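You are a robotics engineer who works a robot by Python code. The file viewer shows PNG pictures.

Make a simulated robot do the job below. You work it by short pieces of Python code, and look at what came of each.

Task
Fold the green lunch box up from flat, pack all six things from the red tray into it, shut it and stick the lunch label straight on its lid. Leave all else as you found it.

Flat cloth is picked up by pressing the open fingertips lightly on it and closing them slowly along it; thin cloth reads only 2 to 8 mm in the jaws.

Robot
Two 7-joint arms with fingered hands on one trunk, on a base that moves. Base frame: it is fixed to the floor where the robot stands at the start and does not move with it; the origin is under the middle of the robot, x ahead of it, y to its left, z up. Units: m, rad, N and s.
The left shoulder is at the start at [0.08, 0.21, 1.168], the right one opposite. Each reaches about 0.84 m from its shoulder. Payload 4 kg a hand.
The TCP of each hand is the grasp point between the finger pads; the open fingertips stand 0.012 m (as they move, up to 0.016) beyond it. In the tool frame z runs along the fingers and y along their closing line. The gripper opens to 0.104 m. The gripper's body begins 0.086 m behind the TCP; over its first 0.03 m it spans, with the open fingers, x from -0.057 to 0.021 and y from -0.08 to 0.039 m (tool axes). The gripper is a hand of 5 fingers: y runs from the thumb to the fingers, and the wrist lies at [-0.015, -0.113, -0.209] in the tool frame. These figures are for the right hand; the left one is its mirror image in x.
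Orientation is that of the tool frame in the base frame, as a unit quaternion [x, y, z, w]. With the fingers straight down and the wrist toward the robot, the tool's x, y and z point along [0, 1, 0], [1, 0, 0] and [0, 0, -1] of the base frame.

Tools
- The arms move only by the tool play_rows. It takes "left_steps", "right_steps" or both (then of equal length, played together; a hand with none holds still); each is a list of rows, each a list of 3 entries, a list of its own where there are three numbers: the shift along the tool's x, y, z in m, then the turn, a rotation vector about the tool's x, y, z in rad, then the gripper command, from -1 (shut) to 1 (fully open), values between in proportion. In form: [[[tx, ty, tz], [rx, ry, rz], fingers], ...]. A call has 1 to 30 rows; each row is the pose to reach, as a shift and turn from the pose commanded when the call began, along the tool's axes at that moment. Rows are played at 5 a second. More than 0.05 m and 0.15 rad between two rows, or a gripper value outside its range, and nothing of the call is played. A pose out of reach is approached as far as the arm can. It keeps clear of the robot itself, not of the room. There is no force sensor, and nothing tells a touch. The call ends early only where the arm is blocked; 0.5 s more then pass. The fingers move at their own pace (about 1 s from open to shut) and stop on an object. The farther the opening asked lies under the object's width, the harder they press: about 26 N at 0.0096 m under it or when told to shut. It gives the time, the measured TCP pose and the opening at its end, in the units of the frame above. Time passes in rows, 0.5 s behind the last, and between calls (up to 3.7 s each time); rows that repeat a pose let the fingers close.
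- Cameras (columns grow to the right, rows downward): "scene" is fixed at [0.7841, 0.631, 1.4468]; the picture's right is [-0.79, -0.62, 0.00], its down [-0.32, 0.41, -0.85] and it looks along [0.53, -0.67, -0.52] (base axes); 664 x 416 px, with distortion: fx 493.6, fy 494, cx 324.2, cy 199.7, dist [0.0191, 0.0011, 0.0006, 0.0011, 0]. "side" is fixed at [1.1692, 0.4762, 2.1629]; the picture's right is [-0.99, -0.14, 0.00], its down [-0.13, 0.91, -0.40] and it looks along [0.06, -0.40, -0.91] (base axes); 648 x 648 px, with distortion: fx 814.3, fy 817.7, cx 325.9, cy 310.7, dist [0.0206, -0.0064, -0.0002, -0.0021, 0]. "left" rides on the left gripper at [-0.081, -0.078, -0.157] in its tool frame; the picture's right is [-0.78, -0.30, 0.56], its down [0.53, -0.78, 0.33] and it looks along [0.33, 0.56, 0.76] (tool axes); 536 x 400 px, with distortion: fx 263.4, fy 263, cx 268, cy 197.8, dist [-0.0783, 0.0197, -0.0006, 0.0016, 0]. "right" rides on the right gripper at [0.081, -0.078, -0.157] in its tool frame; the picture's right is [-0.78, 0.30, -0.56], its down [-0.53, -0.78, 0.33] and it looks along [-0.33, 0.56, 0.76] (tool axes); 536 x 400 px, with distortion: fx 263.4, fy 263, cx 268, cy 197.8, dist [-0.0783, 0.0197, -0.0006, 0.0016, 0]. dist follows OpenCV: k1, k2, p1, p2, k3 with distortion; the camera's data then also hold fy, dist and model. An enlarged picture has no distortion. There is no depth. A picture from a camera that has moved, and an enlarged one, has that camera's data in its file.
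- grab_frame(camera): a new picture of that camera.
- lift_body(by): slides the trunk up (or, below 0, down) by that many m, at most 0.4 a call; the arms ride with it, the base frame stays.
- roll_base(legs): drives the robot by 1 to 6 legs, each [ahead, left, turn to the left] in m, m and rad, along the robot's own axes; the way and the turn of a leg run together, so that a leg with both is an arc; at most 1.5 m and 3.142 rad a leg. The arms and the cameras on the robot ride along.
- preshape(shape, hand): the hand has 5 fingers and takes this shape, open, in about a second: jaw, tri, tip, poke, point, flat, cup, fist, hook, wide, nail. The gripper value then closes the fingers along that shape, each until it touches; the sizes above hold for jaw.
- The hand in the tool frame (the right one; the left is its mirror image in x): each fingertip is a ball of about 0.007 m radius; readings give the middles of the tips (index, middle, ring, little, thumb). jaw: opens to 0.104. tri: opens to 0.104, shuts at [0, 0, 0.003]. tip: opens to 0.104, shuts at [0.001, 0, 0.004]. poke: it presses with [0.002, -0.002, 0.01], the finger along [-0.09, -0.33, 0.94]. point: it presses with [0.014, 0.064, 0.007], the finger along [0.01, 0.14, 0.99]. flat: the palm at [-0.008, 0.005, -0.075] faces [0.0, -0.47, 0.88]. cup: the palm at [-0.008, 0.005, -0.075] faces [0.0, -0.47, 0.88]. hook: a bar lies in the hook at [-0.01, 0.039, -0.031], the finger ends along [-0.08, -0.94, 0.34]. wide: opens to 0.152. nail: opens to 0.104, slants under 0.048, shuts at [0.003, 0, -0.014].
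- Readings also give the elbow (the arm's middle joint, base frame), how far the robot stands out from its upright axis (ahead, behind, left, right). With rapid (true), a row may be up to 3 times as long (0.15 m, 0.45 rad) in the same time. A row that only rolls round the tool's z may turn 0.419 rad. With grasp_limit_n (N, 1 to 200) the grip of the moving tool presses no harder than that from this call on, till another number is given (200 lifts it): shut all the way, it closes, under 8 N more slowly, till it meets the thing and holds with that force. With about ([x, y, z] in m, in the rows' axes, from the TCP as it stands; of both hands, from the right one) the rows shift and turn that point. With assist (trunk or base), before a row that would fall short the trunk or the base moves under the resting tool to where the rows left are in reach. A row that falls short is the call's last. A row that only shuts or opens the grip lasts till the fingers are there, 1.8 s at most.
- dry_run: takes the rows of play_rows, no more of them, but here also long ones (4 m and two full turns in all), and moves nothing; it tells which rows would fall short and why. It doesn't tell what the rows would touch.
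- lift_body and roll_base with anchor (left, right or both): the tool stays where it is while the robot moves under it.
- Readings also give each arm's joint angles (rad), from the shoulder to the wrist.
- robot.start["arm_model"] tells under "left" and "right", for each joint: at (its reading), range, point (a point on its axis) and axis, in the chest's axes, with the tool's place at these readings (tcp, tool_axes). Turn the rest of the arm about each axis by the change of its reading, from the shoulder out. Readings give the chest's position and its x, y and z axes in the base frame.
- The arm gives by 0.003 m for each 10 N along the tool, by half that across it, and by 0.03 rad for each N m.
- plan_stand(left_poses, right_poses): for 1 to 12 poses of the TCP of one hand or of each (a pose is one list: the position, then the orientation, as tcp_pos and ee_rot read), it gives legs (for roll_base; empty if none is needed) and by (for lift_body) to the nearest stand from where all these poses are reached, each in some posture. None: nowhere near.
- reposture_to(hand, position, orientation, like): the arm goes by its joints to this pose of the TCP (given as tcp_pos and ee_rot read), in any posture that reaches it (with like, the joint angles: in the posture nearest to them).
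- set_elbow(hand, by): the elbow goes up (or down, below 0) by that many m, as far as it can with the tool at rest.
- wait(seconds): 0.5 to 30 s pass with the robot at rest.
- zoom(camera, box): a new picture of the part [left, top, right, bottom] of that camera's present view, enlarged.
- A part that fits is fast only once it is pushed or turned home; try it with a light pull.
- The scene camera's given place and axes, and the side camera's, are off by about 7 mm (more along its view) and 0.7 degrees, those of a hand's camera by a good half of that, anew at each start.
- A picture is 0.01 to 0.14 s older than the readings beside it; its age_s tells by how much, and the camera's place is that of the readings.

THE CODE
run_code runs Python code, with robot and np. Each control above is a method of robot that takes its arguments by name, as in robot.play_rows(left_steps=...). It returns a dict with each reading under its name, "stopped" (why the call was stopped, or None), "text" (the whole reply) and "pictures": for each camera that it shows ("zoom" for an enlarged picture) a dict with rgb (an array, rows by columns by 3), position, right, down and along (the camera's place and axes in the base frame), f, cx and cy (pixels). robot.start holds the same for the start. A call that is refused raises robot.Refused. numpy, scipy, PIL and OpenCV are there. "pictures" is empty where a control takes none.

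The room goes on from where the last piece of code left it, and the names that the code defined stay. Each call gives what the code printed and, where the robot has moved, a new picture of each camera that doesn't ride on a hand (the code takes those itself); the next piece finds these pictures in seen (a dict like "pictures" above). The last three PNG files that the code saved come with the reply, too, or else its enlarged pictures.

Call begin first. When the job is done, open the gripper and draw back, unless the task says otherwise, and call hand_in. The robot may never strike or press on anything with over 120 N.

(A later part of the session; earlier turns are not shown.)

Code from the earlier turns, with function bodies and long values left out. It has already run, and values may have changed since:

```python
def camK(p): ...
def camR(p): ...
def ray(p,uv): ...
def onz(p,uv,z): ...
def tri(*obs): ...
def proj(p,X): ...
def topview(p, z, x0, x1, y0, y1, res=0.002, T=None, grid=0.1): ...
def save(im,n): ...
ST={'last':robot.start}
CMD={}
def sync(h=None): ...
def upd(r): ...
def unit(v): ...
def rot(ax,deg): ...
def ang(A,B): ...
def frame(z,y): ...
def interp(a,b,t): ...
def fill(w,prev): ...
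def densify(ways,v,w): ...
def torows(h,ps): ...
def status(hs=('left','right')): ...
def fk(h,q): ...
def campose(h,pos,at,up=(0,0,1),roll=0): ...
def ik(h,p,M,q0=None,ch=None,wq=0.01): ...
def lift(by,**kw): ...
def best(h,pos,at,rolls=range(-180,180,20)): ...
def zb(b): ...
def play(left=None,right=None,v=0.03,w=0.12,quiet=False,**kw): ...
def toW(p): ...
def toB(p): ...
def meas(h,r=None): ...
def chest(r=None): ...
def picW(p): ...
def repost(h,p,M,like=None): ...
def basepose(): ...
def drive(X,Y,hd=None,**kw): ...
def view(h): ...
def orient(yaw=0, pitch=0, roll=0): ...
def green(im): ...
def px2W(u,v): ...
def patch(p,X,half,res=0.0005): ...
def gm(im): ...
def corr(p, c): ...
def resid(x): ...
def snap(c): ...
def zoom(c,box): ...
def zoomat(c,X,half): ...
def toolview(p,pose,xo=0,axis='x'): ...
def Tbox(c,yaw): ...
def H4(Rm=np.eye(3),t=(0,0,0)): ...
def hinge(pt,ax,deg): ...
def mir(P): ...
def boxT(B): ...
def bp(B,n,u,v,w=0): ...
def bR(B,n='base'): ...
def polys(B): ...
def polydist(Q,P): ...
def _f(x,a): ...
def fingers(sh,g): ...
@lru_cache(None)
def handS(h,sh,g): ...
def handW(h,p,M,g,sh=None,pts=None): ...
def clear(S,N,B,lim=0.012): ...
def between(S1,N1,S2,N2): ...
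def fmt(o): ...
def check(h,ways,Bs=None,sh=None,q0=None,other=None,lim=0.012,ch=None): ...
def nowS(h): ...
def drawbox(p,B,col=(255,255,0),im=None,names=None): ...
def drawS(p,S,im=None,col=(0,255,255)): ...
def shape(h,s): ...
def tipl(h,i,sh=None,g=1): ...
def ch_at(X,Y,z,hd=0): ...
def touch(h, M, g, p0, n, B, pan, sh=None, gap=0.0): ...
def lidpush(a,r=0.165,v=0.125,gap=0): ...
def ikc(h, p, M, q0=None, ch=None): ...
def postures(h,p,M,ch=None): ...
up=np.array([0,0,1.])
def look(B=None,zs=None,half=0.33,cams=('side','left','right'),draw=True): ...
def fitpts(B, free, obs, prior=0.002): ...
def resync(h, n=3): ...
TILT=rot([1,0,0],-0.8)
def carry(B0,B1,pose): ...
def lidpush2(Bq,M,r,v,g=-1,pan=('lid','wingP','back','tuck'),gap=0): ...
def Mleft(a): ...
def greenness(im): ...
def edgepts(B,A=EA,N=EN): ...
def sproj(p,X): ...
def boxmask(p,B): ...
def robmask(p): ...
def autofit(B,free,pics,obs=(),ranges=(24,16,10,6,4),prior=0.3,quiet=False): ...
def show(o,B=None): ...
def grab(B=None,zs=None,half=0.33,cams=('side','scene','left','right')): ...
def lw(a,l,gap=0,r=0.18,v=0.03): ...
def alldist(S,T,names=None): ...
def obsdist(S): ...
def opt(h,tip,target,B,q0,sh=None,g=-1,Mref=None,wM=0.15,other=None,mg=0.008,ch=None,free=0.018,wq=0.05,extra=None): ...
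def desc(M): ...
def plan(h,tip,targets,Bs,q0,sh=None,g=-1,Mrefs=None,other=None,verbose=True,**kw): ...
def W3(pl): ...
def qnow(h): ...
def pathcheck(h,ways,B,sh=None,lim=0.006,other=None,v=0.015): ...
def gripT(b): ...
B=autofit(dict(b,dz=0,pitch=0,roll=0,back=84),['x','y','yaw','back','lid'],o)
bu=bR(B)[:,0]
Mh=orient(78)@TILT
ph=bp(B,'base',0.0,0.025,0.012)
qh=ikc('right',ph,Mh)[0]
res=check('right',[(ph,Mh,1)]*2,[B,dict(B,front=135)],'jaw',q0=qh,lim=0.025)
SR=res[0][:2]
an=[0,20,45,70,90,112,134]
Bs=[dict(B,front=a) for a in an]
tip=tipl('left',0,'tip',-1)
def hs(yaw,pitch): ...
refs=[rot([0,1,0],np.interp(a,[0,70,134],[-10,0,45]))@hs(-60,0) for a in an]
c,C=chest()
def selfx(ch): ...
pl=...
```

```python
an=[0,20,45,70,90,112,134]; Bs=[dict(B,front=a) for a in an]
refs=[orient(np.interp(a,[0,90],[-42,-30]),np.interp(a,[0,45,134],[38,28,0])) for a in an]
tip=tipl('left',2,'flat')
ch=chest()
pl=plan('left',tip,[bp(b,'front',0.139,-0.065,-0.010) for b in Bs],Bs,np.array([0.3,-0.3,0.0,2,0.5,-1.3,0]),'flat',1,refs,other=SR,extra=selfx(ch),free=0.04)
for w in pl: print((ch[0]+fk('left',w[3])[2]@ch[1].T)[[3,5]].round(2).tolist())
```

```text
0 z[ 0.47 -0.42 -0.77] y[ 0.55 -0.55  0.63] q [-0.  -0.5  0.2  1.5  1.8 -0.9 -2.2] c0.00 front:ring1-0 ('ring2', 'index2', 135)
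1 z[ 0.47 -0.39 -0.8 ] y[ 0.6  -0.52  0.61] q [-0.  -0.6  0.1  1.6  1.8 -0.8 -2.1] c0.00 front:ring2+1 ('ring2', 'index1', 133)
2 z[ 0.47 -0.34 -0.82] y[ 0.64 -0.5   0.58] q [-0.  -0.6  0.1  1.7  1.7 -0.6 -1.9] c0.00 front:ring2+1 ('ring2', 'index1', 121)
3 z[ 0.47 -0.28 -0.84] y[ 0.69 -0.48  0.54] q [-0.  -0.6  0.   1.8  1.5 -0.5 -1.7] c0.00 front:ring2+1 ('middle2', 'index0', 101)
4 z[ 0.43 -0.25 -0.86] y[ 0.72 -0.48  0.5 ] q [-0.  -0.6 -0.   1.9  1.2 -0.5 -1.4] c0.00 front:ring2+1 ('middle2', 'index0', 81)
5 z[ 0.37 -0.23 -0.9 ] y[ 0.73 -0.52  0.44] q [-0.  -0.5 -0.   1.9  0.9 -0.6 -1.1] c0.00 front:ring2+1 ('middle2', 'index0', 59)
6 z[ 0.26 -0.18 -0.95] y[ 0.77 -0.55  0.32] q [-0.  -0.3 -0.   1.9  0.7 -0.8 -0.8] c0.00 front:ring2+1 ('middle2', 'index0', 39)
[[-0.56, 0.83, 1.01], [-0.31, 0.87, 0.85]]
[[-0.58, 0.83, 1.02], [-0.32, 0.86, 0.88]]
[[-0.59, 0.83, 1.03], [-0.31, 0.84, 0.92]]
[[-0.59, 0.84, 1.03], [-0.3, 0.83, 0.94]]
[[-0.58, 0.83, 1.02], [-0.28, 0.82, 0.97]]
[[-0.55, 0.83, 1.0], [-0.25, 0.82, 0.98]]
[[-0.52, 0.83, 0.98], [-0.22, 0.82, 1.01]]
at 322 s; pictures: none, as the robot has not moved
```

```python
shape('left','flat'); play(right=[(None,None,1)],quiet=True); resync(['left','right'])
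wr=[(ph+up*0.11+bu*0.03,Mh,1),(ph+up*0.05,Mh,1),(ph+up*0.01,Mh,1)]
w0=pl[0]; wl=[(w0[0]+bu*0.04+up*0.08+np.array([0,0.08,0]),w0[1],1),(w0[0]+bu*0.04-up*0.012+np.array([0,0.04,0]),w0[1],1),(w0[0]-up*0.012,w0[1],1)]
a=pathcheck('right',wr,B); b_=pathcheck('left',wl,B,other=SR)
if a and b_:
    play(right=wr,v=0.02); play(right=[(ph-up*0.008,Mh,1)],v=0.005)
    play(left=wl,v=0.025)
    if ST['ok']:
        play(left=W3(pl[:3]),v=0.008); status(['right'])
        o=grab(B); B1=autofit(dict(B,front=45),['x','y','yaw','pitch','front','back'],o); show(o,B1)
```

```text
path right clear  q_end [ 0.5  1.2 -1.7  1.2  1.8 -0.8 -0.9]
path left clear  q_end [ 1.5 -0.6 -0.3  1.4  1.  -1.6 -2.3]
right p [0.048  0.5961 0.8763] err mm [0.6 0.3 2.3] deg 0.1 open 0.0982 q [ 0.47  1.24 -1.76  1.18  1.83 -0.77 -0.87]
right p [0.048  0.5966 0.8619] err mm [0.6 0.8 5.9] deg 0.8 open 0.0977 q [ 0.47  1.19 -1.75  1.15  1.83 -0.75 -0.91]
left p [-0.1566  0.7058  0.7514] err mm [-1.7 -1.6  1.9] deg 0.3 open 0.0964 q [ 1.19 -0.51 -0.27  1.4   1.19 -1.46 -2.26]
left p [-0.1519  0.7014  0.81  ] err mm [-0.6 -0.6 -0.7] deg 0.5 open 0.0964 q [ 1.2  -0.73 -0.29  1.74  1.1  -1.36 -2.08]
right p [0.047  0.5961 0.8657] err mm [-0.3  0.3  9.7] deg 0.5 open 0.0949 q [ 0.46  1.2  -1.75  1.14  1.83 -0.76 -0.9 ]
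x=0.0493 y=0.6221 yaw=-181.3(0.0) pitch=-1.5(0.1) front=40.5(0.3) back=87.0(0.1) | n [83, 94, 105, 52] med 0.73
at 343 s; pictures: scene, side, a.png, b.png, c.png
```

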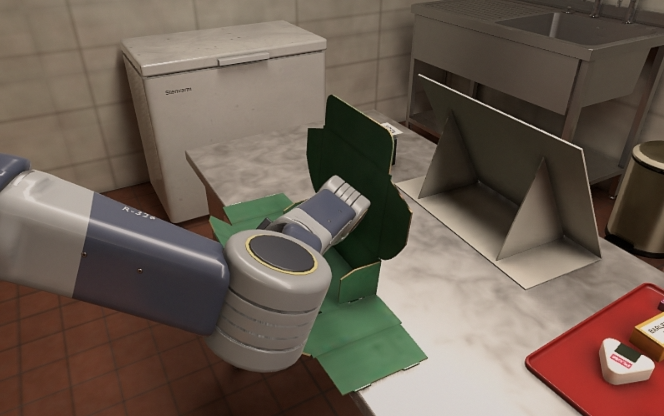

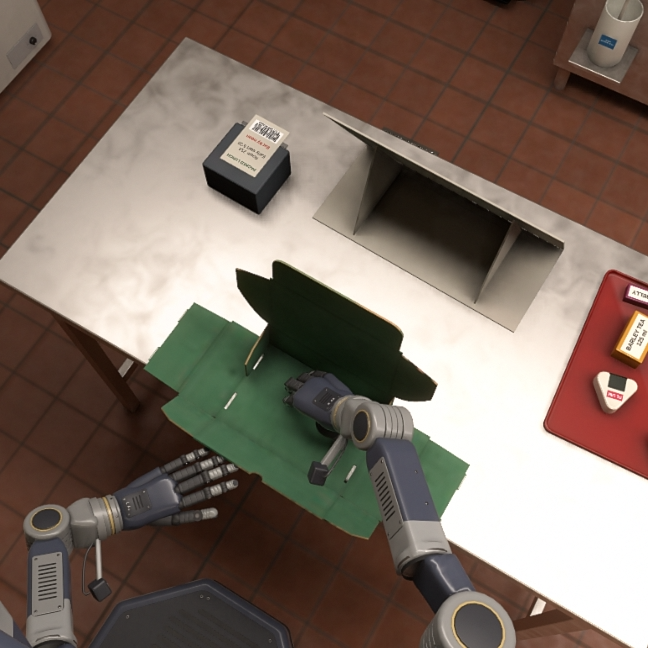

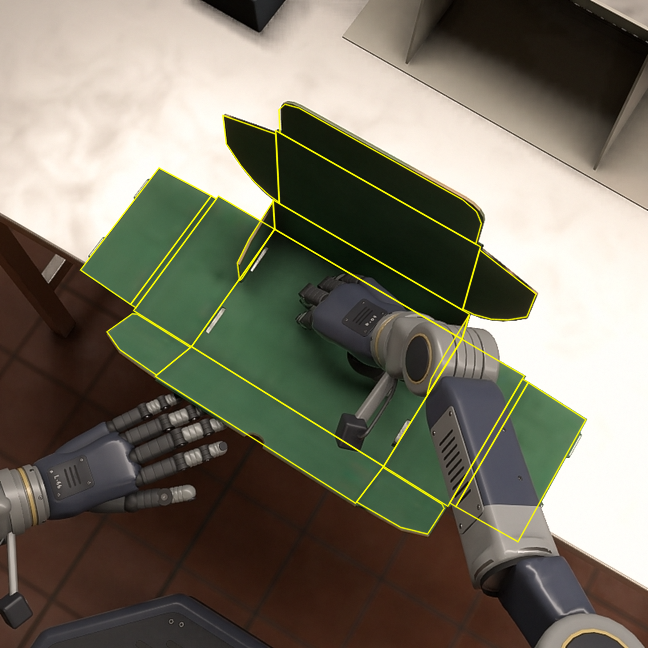

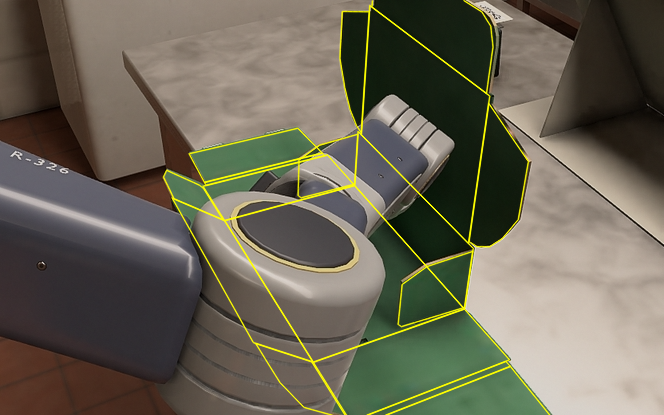

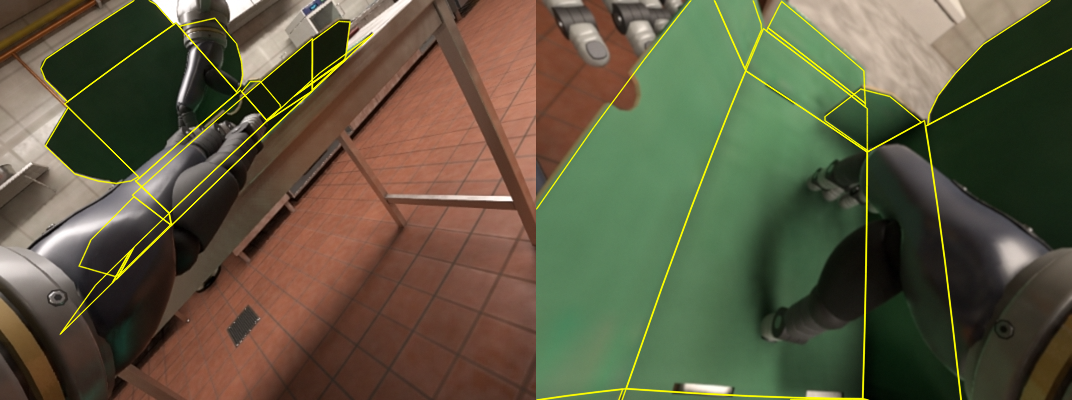

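```python
play(left=W3(pl[3:]),v=0.008); status(['right'])
o=grab(B); B1=autofit(dict(B,front=126),['x','y','yaw','pitch','front','back'],o); show(o,B1)
```

```text
left p [-0.0866  0.7062  0.8507] err mm [-1.2 -2.8  2.4] deg 1.0 open 0.0964 q [ 1.36 -0.68 -0.78  1.92  0.54 -1.22 -1.53]
right p [0.0487 0.5962 0.8627] err mm [1.4 0.4 6.7] deg 0.7 open 0.0931 q [ 0.46  1.2  -1.76  1.14  1.82 -0.75 -0.9 ]
x=0.0498 y=0.6213 yaw=-181.9(0.0) pitch=0.4(0.1) front=123.8(0.6) back=86.9(0.1) | n [82, 95, 102, 86] med 0.75
at 349 s; pictures: scene, side, a.png, b.png, c.png
```

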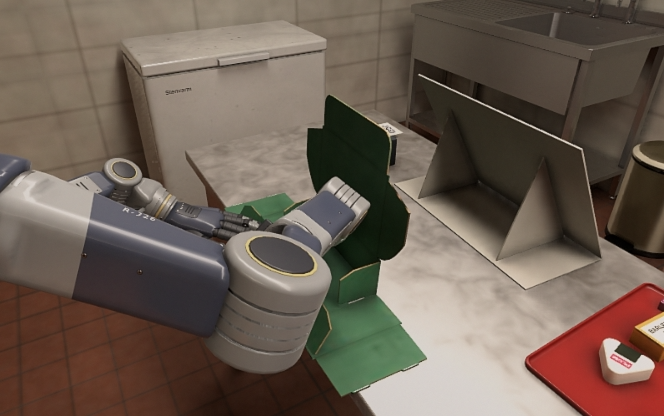

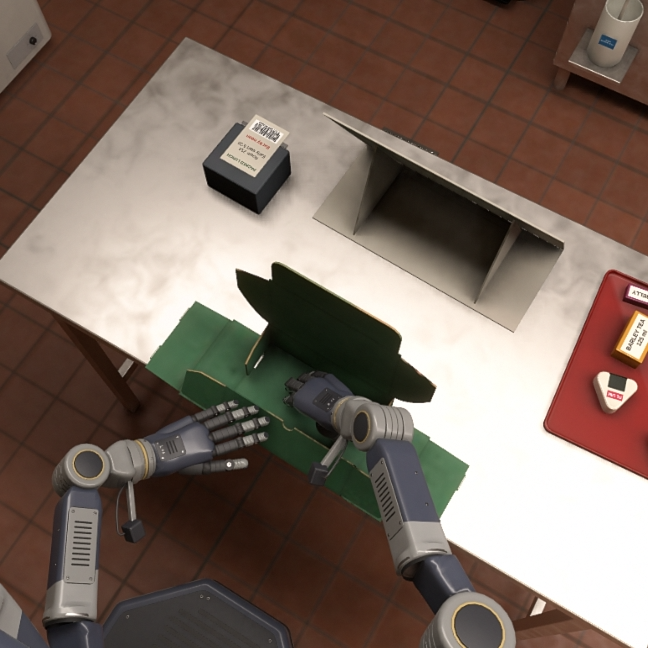

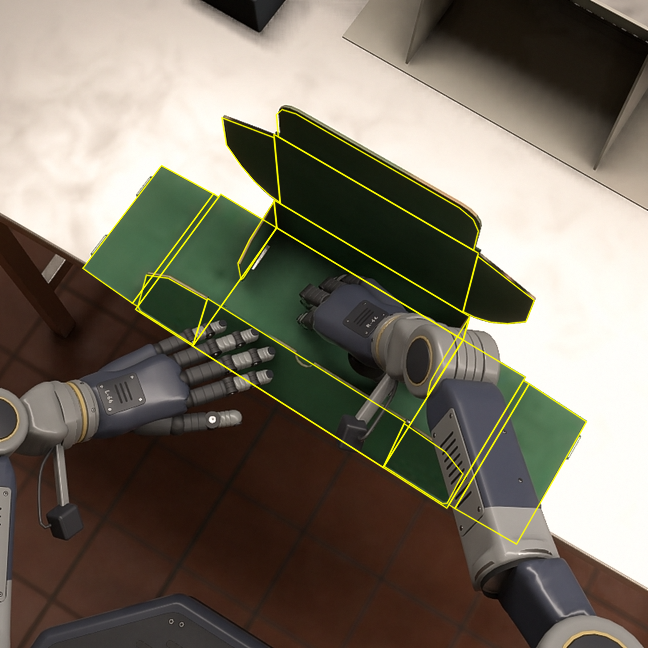

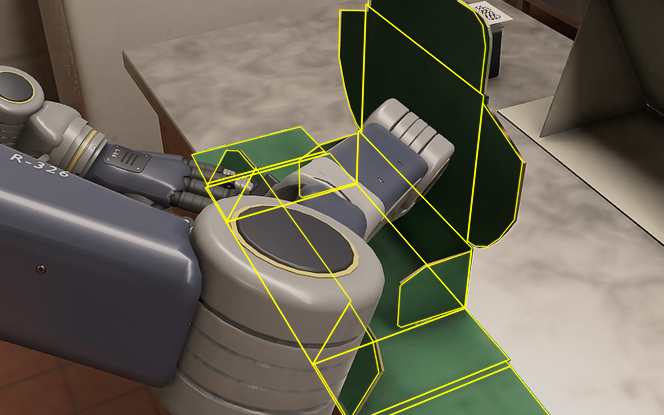

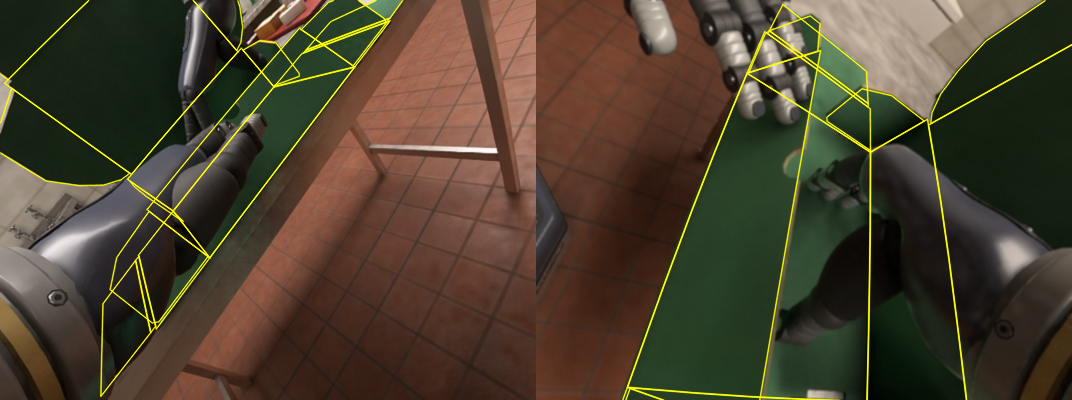

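```python
B.update(x=B1['x'],y=B1['y'],yaw=B1['yaw'],back=87)
Rf=bR(dict(B,front=130),'front')
play(left=[(CMD['left'][0]+Rf[:,2]*0.0105-Rf[:,0]*0.002,None)]*2,v=0.005)
o1=grab(B); B1=autofit(dict(B,front=133),['x','y','yaw','pitch','front','back'],o1); save(drawbox(o1['right'],B1),'d.png')
play(left=W3(pl[:2:-1]),v=0.012); play(left=[(CMD['left'][0]+bu*0.03,None)])
o=grab(B); B=autofit(dict(B,front=88),['x','y','yaw','front','back'],o); show(o,B)
```

```text
left p [-0.078   0.7068  0.845 ] err mm [ 0.6 -1.9  5. ] deg 1.5 open 0.0964 q [ 1.37 -0.65 -0.8   1.89  0.55 -1.2  -1.53]
x=0.0504 y=0.6219 yaw=-181.9(0.0) pitch=-0.4(0.1) front=134.6(0.5) back=87.6(0.1) | n [83, 93, 95, 86] med 0.74
left p [-0.1338  0.6976  0.8314] err mm [ 1.1 -2.3  0.9] deg 0.2 open 0.0964 q [ 1.24 -0.8  -0.37  1.84  1.02 -1.27 -2.02]
left p [-0.1622  0.6982  0.833 ] err mm [ 2.7 -2.2  2.5] deg 0.2 open 0.0964 q [ 1.23 -0.86 -0.26  1.87  1.06 -1.35 -2.1 ]
x=0.0513 y=0.6220 yaw=-182.1(0.0) front=85.8(0.2) back=87.3(0.1) | n [136, 95, 137, 148] med 0.85
at 358 s; pictures: scene, side, a.png, b.png, c.png
```

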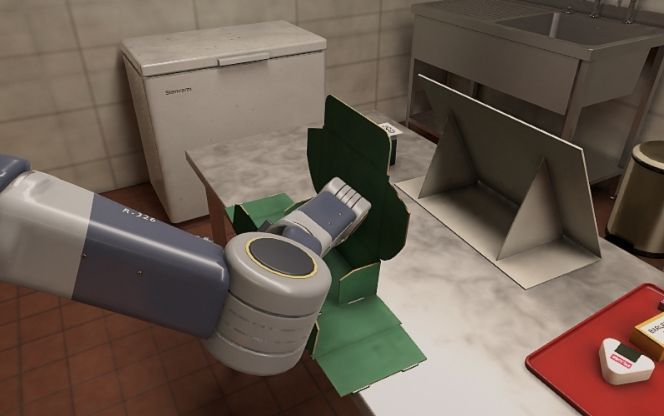

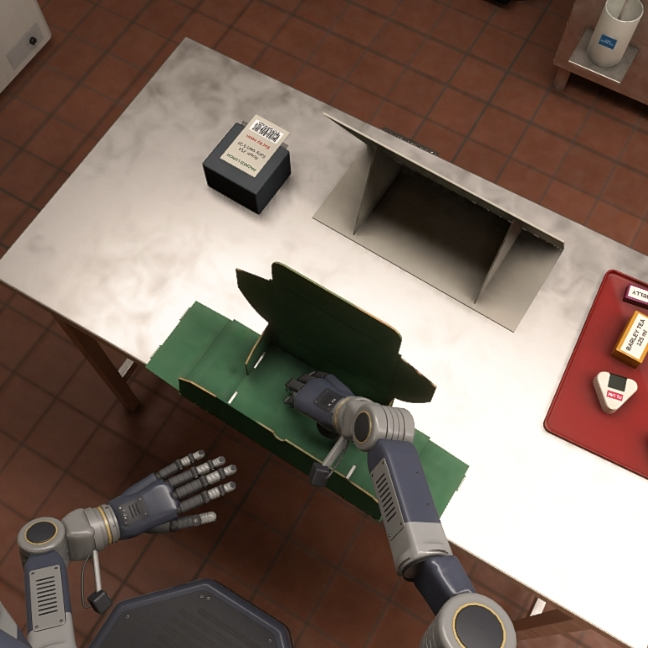

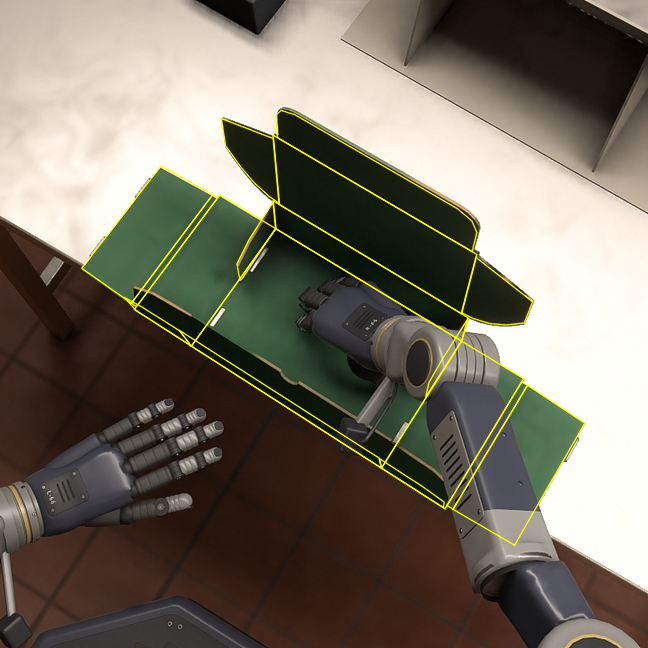

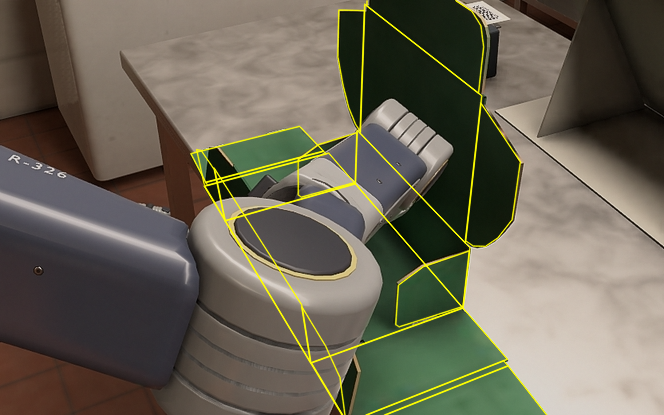

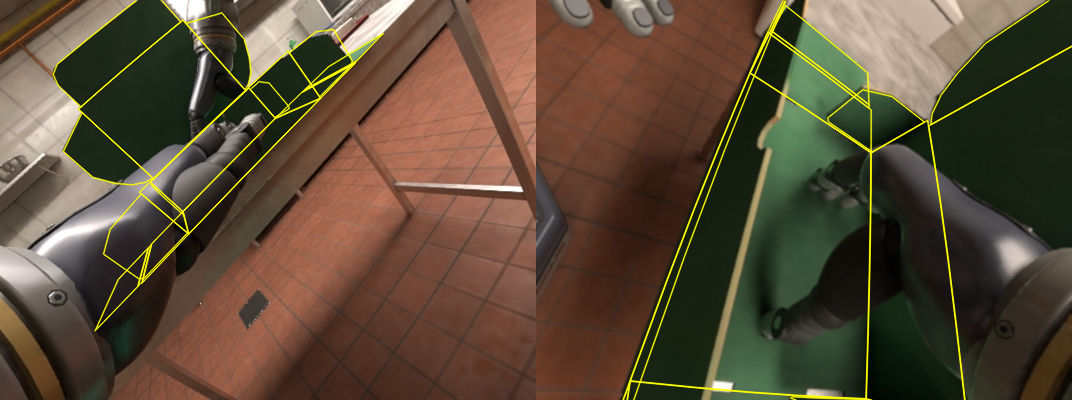

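```python
B=fitpts(dict(B,front=98),['front'],[(o['side'],'front',0.1515,0.011,(300,380)),(o['side'],'front',0.1515,-0.011,(283,369)),(o['right'],'front',0.1515,0.011,(232,150)),(o['right'],'front',0.1515,-0.011,(241,116))])
show(o,B)
```

```text
{'front': 102.1} res [3.3 4.2 2.2 2.4]
at 358 s; pictures: a.png, b.png, c.png
```

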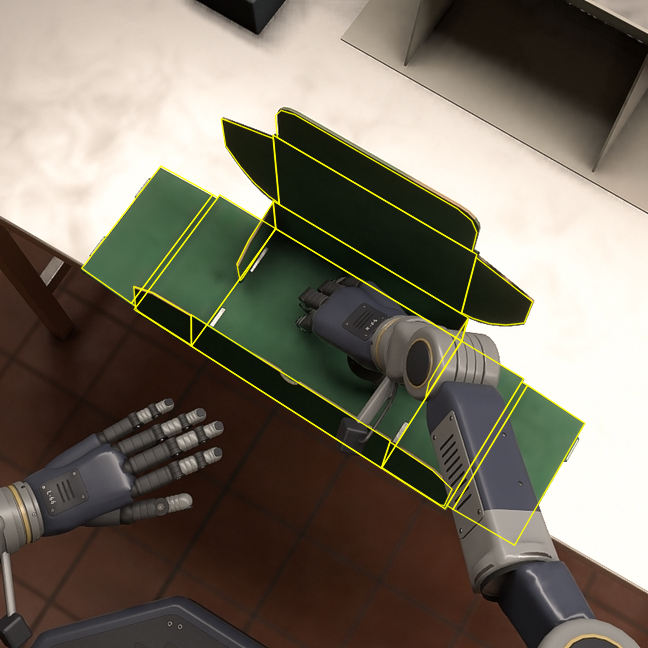

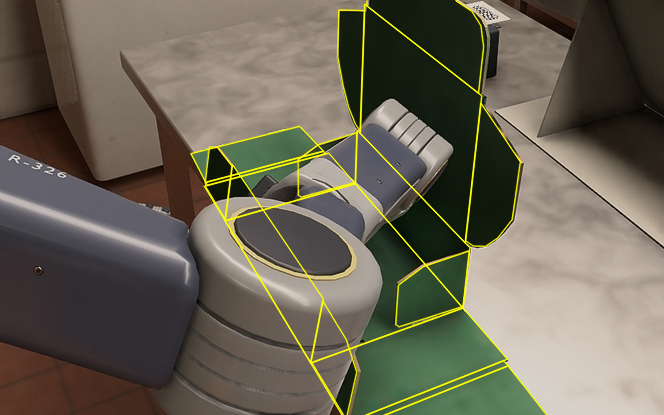

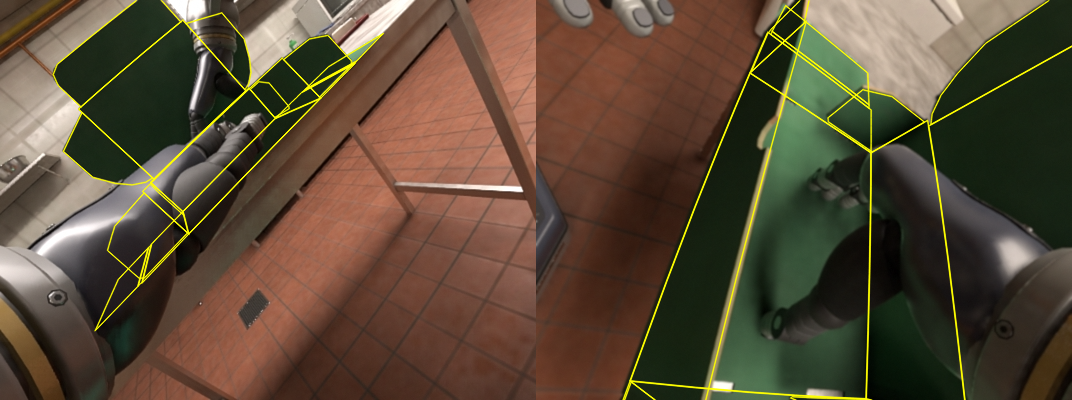

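```python
bu=bR(B)[:,0]; bv=bR(B)[:,1]
an=[0,20,45,70,90,110,125,137]
Bs=[dict(B,feN=a,front=np.interp(a,[0,20,45,137],[102,98,93,90])) for a in an]
tip=tipl('left',0,'tip',-1); SR=nowS('right')
pl=plan('left',tip,[bp(b,'feN',0.124,-0.177,-0.010) for b in Bs],Bs,np.array([0.6,0.2,-0.5,1.6,1.0,-1.3,-1.0]),'tip',-1,orient(-55,25,0),other=SR,extra=selfx(chest()))
w0=pl[0]
wl=[(CMD['left'][0]+np.array([-0.01,0.08,0.06]),None,1),(w0[0]+bu*0.05+up*0.03,w0[1],-1),(w0[0]+bu*0.015,w0[1],-1)]
pathcheck('left',wl,B,'tip')
```

```text
0 z[ 0.24 -0.35 -0.91] y[ 0.52 -0.74  0.42] q [ 0.9  0.2 -0.5  1.6  1.1 -1.5 -1.3] c0.00 feN:index2+1 ('middle0', 'index0', 143)
1 z[ 0.25 -0.34 -0.91] y[ 0.52 -0.74  0.42] q [ 0.9  0.2 -0.5  1.5  1.2 -1.4 -1.3] c0.00 feN:index1-0 ('index1', 'index1', 137)
2 z[ 0.32 -0.42 -0.85] y[ 0.49 -0.7   0.53] q [ 0.9  0.2 -0.5  1.4  1.3 -1.3 -1.4] c0.00 feN:index1-1 ('index1', 'index1', 123)
3 z[ 0.34 -0.47 -0.82] y[ 0.48 -0.66  0.58] q [ 0.8  0.3 -0.5  1.4  1.4 -1.3 -1.4] c0.00 feN:index1-0 ('index2', 'index1', 101)
4 z[ 0.34 -0.49 -0.8 ] y[ 0.48 -0.65  0.6 ] q [ 0.8  0.2 -0.5  1.4  1.4 -1.2 -1.4] c0.00 feN:index1-0 ('index2', 'index1', 82)
5 z[ 0.33 -0.51 -0.8 ] y[ 0.48 -0.64  0.6 ] q [ 0.7  0.2 -0.5  1.4  1.4 -1.2 -1.4] c0.00 feN:index1-0 ('index2', 'index1', 63)
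6 z[ 0.32 -0.52 -0.79] y[ 0.48 -0.63  0.61] q [ 0.7  0.2 -0.6  1.4  1.4 -1.2 -1.4] c0.00 feN:index1-0 ('index2', 'index1', 51)
7 z[ 0.31 -0.53 -0.79] y[ 0.48 -0.63  0.61] q [ 0.7  0.2 -0.6  1.4  1.4 -1.2 -1.4] c0.00 feN:index1-0 ('index2', 'index1', 45)
path left clear  q_end [ 1.   0.1 -0.5  1.6  1.1 -1.5 -1.3]
at 358 s; pictures: none, as the robot has not moved
```

```python
play(left=wl[:1]); shape('left','tip'); play(left=wl[1:],v=0.025)
play(left=W3(pl),v=0.008); o1=grab(B,half=0.2); 
play(left=W3(pl[-2:2:-1]),v=0.012); play(left=[(CMD['left'][0]-bv*0.035+up*0.01,None)])
o=grab(B,half=0.2); B=autofit(dict(B,feN=92,front=93),['x','y','yaw','back'],o); show(o,B)
save(np.hstack([o1['side']['rgb'],o['side']['rgb']]),'b.png')
```

```text
left p [-0.1734  0.7782  0.8921] err mm [ 1.5 -2.2  1.6] deg 0.2 open 0.0964 q [ 1.24 -0.69 -0.14  2.06  1.11 -1.61 -1.83]
left p [-0.0388  0.8098  0.8993] err mm [-1.2 -2.6  1.5] deg 0.4 open 0.0264 q [ 1.02  0.12 -0.57  1.66  1.13 -1.51 -1.32]
left p [0.0199 0.7191 0.8962] err mm [-1.   0.9  1.7] deg 0.3 open 0.0001 q [ 0.8   0.18 -0.66  1.45  1.38 -1.16 -1.37]
left p [0.0296 0.7808 0.8942] err mm [ 0.9 -1.1  0.9] deg 0.2 open 0.0001 q [ 0.87  0.25 -0.6   1.41  1.37 -1.25 -1.42]
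left p [0.031  0.8152 0.9046] err mm [ 1.1 -1.6  1.3] deg 0.2 open 0.0001 q [ 0.94  0.31 -0.61  1.37  1.41 -1.32 -1.42]
x=0.0712 y=0.6148 yaw=-193.0(0.0) back=87.2(0.1) | n [73, 46, 149, 117] med 0.74
at 376 s; pictures: scene, side, a.png, c.png, b.png
```

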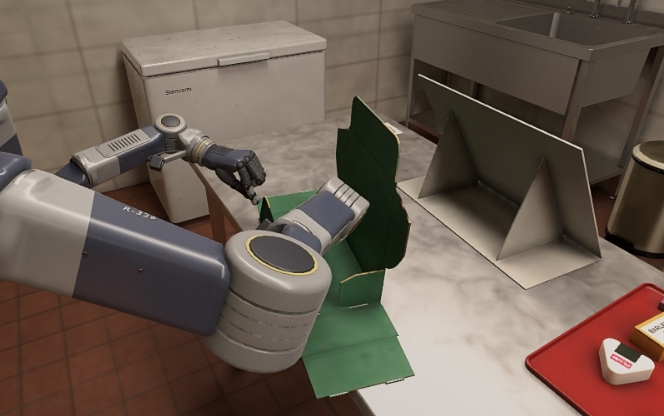

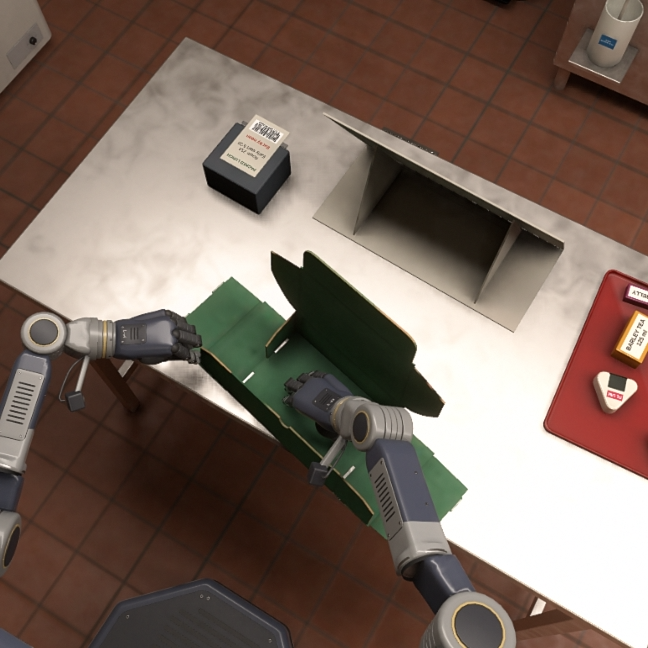

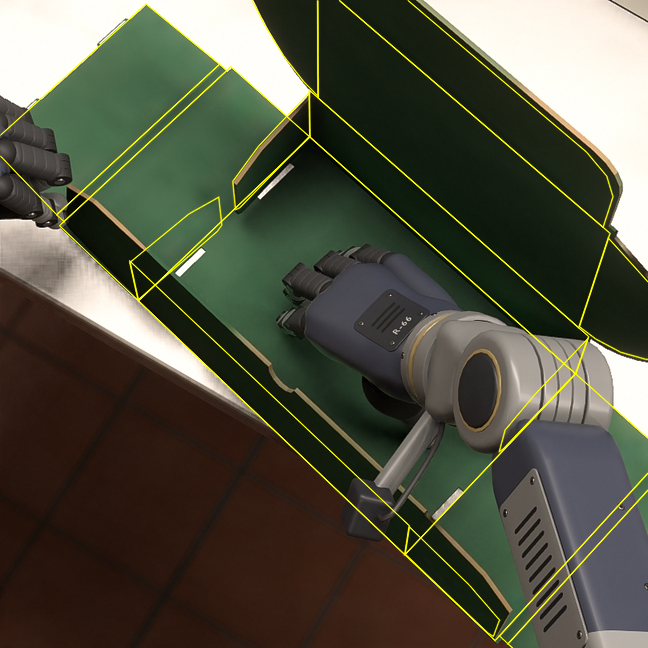

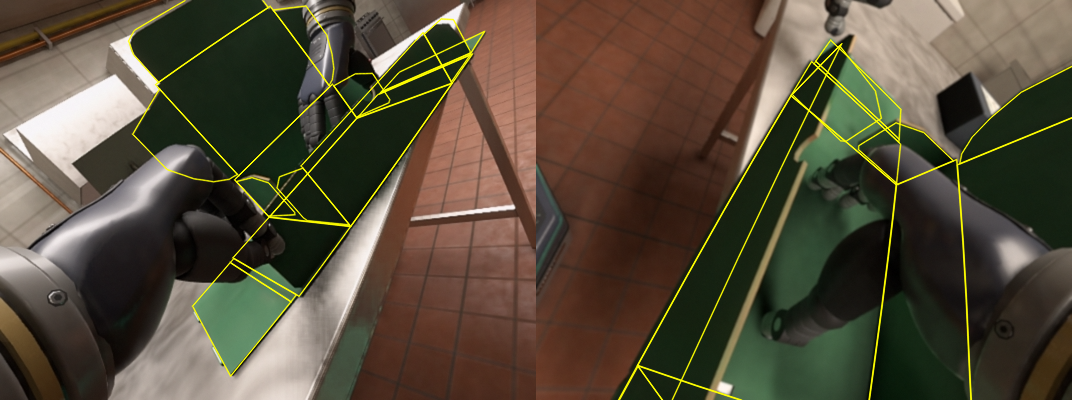

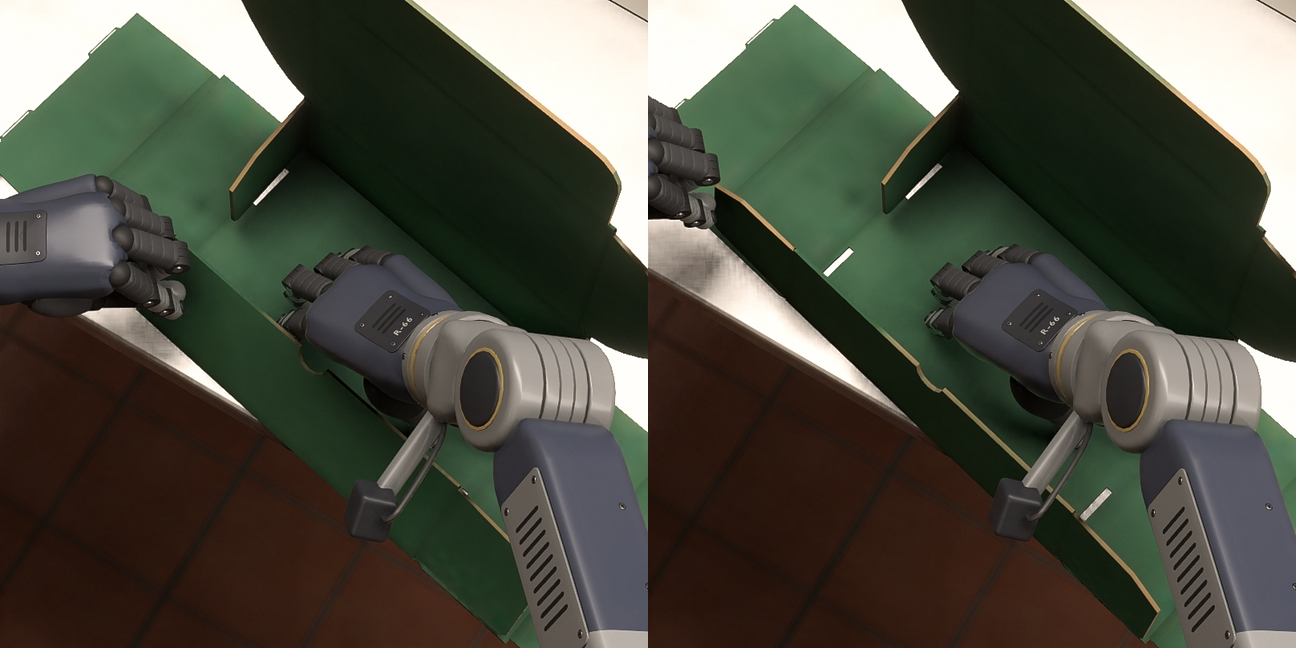

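```python
B.update(feN=0)
B=fitpts(dict(B,front=110),['front','feN'],[(o['side'],'front',0.1515,0.011,(297,390)),(o['side'],'front',0.1515,-0.011,(271,364)),(o['right'],'front',0.1515,0.011,(269,165)),(o['right'],'front',0.1515,-0.011,(283,134)),(o['side'],'feN',0.133,-0.194,(69,187)),(o['side'],'feP',0.133,0.194,(511,611))])
z=zoomat('left',bp(B,'base',0.08,-0.14,0.02),0.08)
show(o,B); save(z['rgb'],'b.png'); status()
```

```text
{'front': 103.2, 'feN': 2.5} res [4.8 3.8 1.7 4.5 3.9 3.1]
left p [0.031  0.8152 0.9046] err mm [ 1.1 -1.6  1.3] deg 0.2 open 0.0001 q [ 0.94  0.31 -0.61  1.37  1.41 -1.32 -1.42]
right p [0.0488 0.5969 0.8644] err mm [1.5 1.1 8.4] deg 0.9 open 0.0939 q [ 0.47  1.2  -1.76  1.15  1.82 -0.74 -0.9 ]
at 378 s; pictures: a.png, c.png, b.png
```

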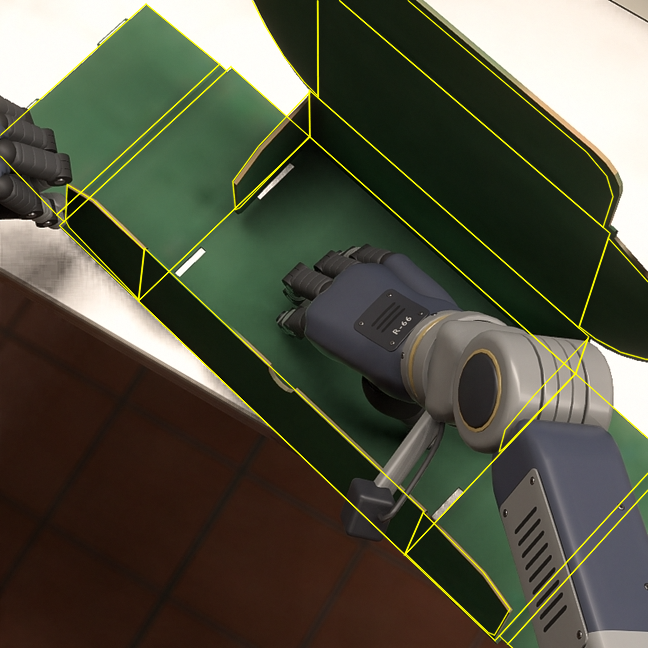

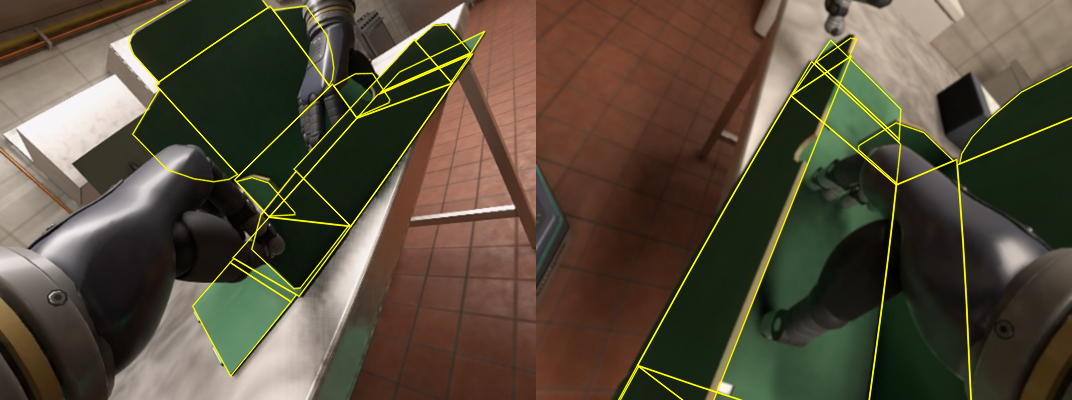

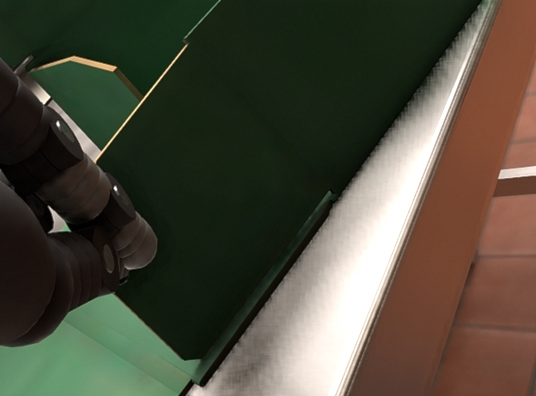

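```python
B.update(feN=0); bu=bR(B)[:,0]; bv=bR(B)[:,1]
an=[106,90,75,62,50]; Bs=[dict(B,front=a) for a in an]; SR=nowS('right')
pl=plan('left',tip,[bp(b,'front',0.138,-0.095,0.008) for b in Bs],Bs,qnow('left'),'tip',-1,orient(-55,0,0),other=SR,extra=selfx(chest()))
w0=pl[0]; p0=w0[0]-bu*0.006
wl=[(CMD['left'][0]+bu*0.01+up*0.06,None,-1),(np.r_[p0[:2],0.97],w0[1],-1),(p0,w0[1],-1)]
pathcheck('left',wl,B,'tip',other=SR)
```

```text
0 z[-0.15  0.02 -0.99] y[ 0.95 -0.28 -0.14] q [ 0.7  0.9 -1.3  1.6  0.6 -1.3  0.5] c0.01 front:thumb2-2 ('index1', 'index0', 46)
1 z[-0.07 -0.05 -1.  ] y[ 0.99 -0.09 -0.07] q [ 0.8  0.8 -1.4  1.7  0.4 -1.3  0.7] c0.00 front:thumb2-1 ('index1', 'index0', 56)
2 z[ 0.15 -0.09 -0.99] y[0.99 0.04 0.14] q [ 1.   0.5 -1.6  1.9  0.  -1.2  0.9] c0.00 front:thumb2-1 ('index1', 'index0', 67)
3 z[ 0.38 -0.03 -0.93] y[0.92 0.1  0.37] q [ 1.2  0.6 -2.1  2.  -0.4 -1.1  1.3] c0.00 front:thumb2-1 ('index1', 'index0', 78)
4 z[ 0.52  0.19 -0.84] y[0.83 0.15 0.54] q [ 1.   0.5 -2.2  1.8 -0.8 -1.4  1.5] c0.01 front:thumb2-1 ('index1', 'index0', 85)
path left front:thumb2@18/19-8  q_end [ 0.4  0.6 -0.8  1.6  0.4 -1.5  0.2]
at 378 s; pictures: none, as the robot has not moved
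```

```python
tipT=tipl('left',4,'tip',-1)
refs=[rot(bv,np.interp(a,[50,106],[25,-8]))@orient(-70,0,0) for a in an]
pl=plan('left',tipT,[bp(b,'front',0.138,-0.10,0.007) for b in Bs],Bs,qnow('left'),'tip',-1,refs,other=SR,extra=selfx(chest()),free=0.03)
w0=pl[0]; p0=w0[0]-bu*0.008
wl=[(CMD['left'][0]+bu*0.01+up*0.06,None,-1),(np.r_[p0[:2]-bu[:2]*0.005,0.97],w0[1],-1),(p0,w0[1],-1)]
pathcheck('left',wl,B,'tip',other=SR)
```

```text
0 z[-0.49  0.11 -0.86] y[ 0.57 -0.71 -0.41] q [ 0.4  1.1 -1.3  1.   1.4 -1.4 -0.2] c0.01 front:thumb2-3 beN:ring0+7 ('index0', 'middle0', 24)
1 z[-0.28  0.09 -0.96] y[ 0.3  -0.94 -0.18] q [ 0.5  1.1 -1.3  1.1  1.5 -1.4 -0.7] c0.00 front:thumb2-1 ('middle0', 'index0', 25)
2 z[-0.06 -0.01 -1.  ] y[ 0.23 -0.97 -0.01] q [ 0.7  0.9 -1.3  1.4  1.4 -1.3 -0.8] c0.00 front:thumb2-0 ('middle0', 'index0', 38)
3 z[ 0.12 -0.07 -0.99] y[ 0.24 -0.97  0.1 ] q [ 0.9  0.8 -1.3  1.6  1.3 -1.2 -0.9] c0.00 front:thumb2-0 ('middle0', 'index0', 52)
4 z[ 0.25 -0.1  -0.96] y[ 0.24 -0.96  0.16] q [ 1.1  0.6 -1.4  1.7  1.1 -1.2 -1.1] c0.00 front:thumb2-0 ('middle0', 'index0', 63)
path left beN:ring0@20/21+3  q_end [ 0.3  1.  -0.8  0.9  1.  -1.6 -0.3]
at 378 s; pictures: none, as the robot has not moved
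```

```python
M2=pl[2][1]; st=bp(dict(B,front=104),'front',0.140,-0.10,0.018)-M2@tipT
wl=[(CMD['left'][0]+bu*0.01+up*0.06,None,-1),(np.r_[st[:2],0.97],M2,-1),(st,M2,-1)]
pathcheck('left',wl,B,'tip',other=SR,lim=0.01)
w1=(bp(dict(B,front=90),'front',0.138,-0.10,0.008)-M2@tipT,M2,-1)
play(left=wl,v=0.02)
play(left=[w1]+W3(pl[2:4]),v=0.008); o1=grab(B,half=0.2)
play(left=[pl[2][:3],w1,wl[2]],v=0.012); o=grab(B,half=0.2)
B=autofit(dict(B,front=95),['x','y','yaw','back'],o); show(o,B); save(drawbox(o1['right'],dict(B,front=62)),'b.png')
```

```text
path left front:thumb1@17/18+4 feN:thumb1@17/18+10  q_end [ 0.5  0.8 -0.8  1.2  1.1 -1.4 -1. ]
left p [0.0506 0.7146 0.9096] err mm [ 1.6 -0.7  0.8] deg 0.2 open 0.0001 q [ 0.46  0.81 -0.85  1.2   1.15 -1.45 -0.96]
left p [-0.0015  0.727   0.9124] err mm [ 1.7 -0.4  2.1] deg 0.3 open 0.0001 q [ 0.73  0.53 -0.92  1.58  1.03 -1.42 -1.04]
left p [0.0507 0.7146 0.9094] err mm [ 1.8 -0.6  0.6] deg 0.2 open 0.0001 q [ 0.46  0.81 -0.86  1.2   1.15 -1.44 -0.96]
x=0.0710 y=0.6151 yaw=-193.0(0.0) back=87.0(0.1) | n [91, 52, 78, 86] med 1.84
at 391 s; pictures: scene, side, a.png, c.png, b.png
```

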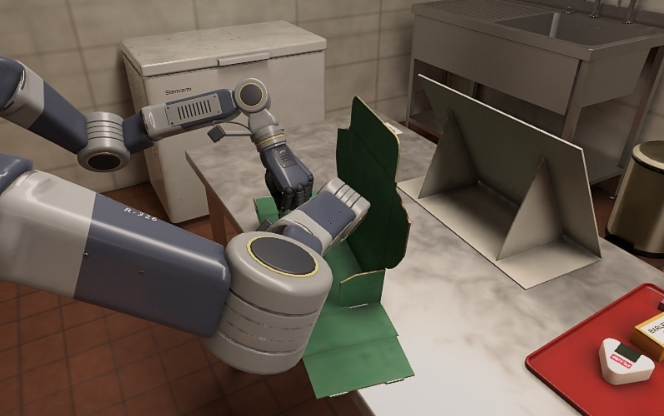

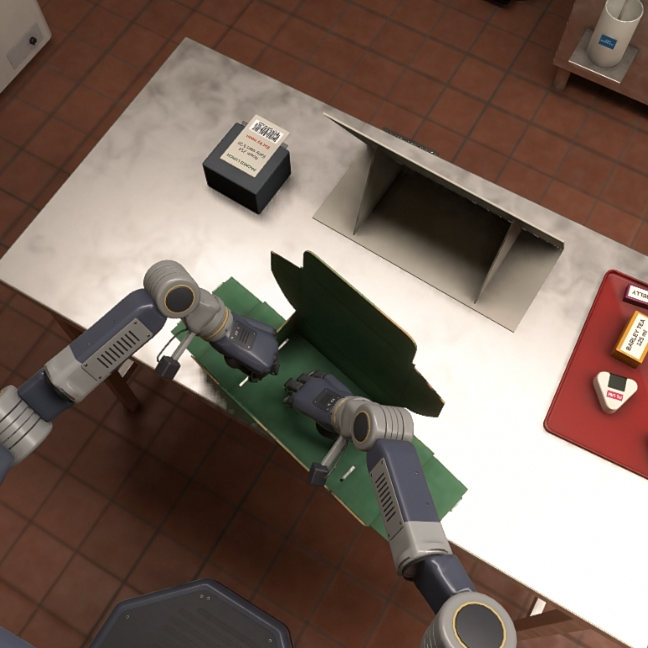

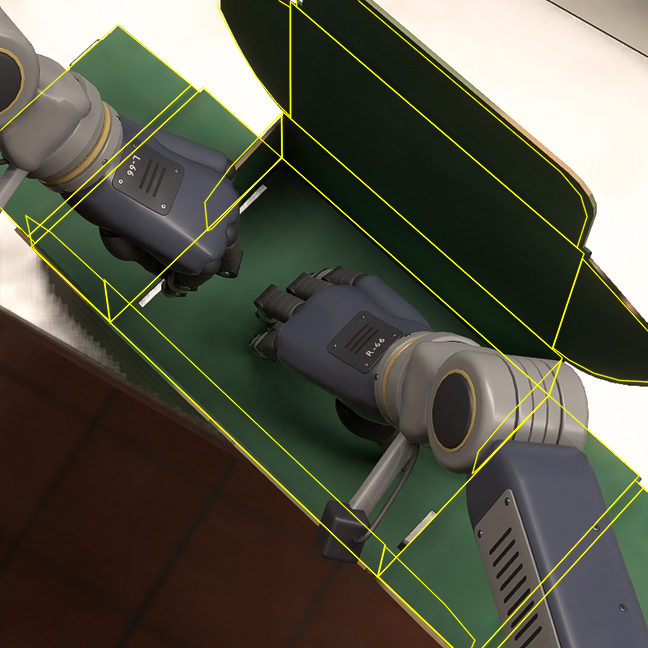

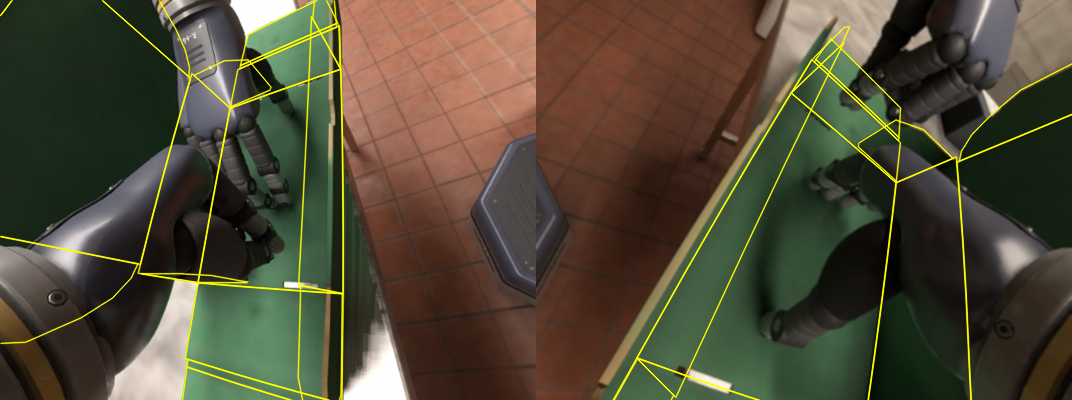

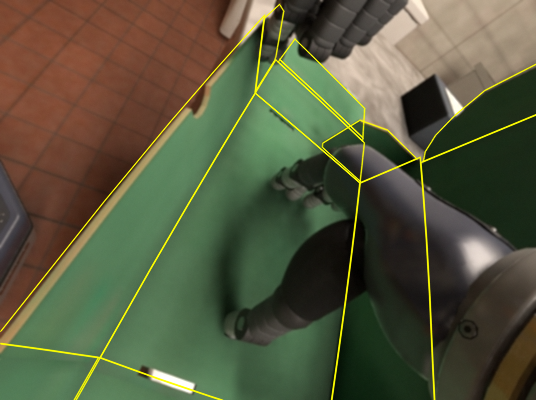

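```python
B=fitpts(dict(B,front=80),['front'],[(o['right'],'front',0.1515,0.011,(214,141)),(o['right'],'front',0.1515,-0.011,(229,121)),(o['left'],'front',0.1515,0.011,(333,126)),(o['left'],'front',0.1515,-0.011,(334,152))])
show(o,B)
```

```text
{'front': 80.1} res [21.9 25.7 26.1 27.9]
at 391 s; pictures: a.png, b.png, c.png
```

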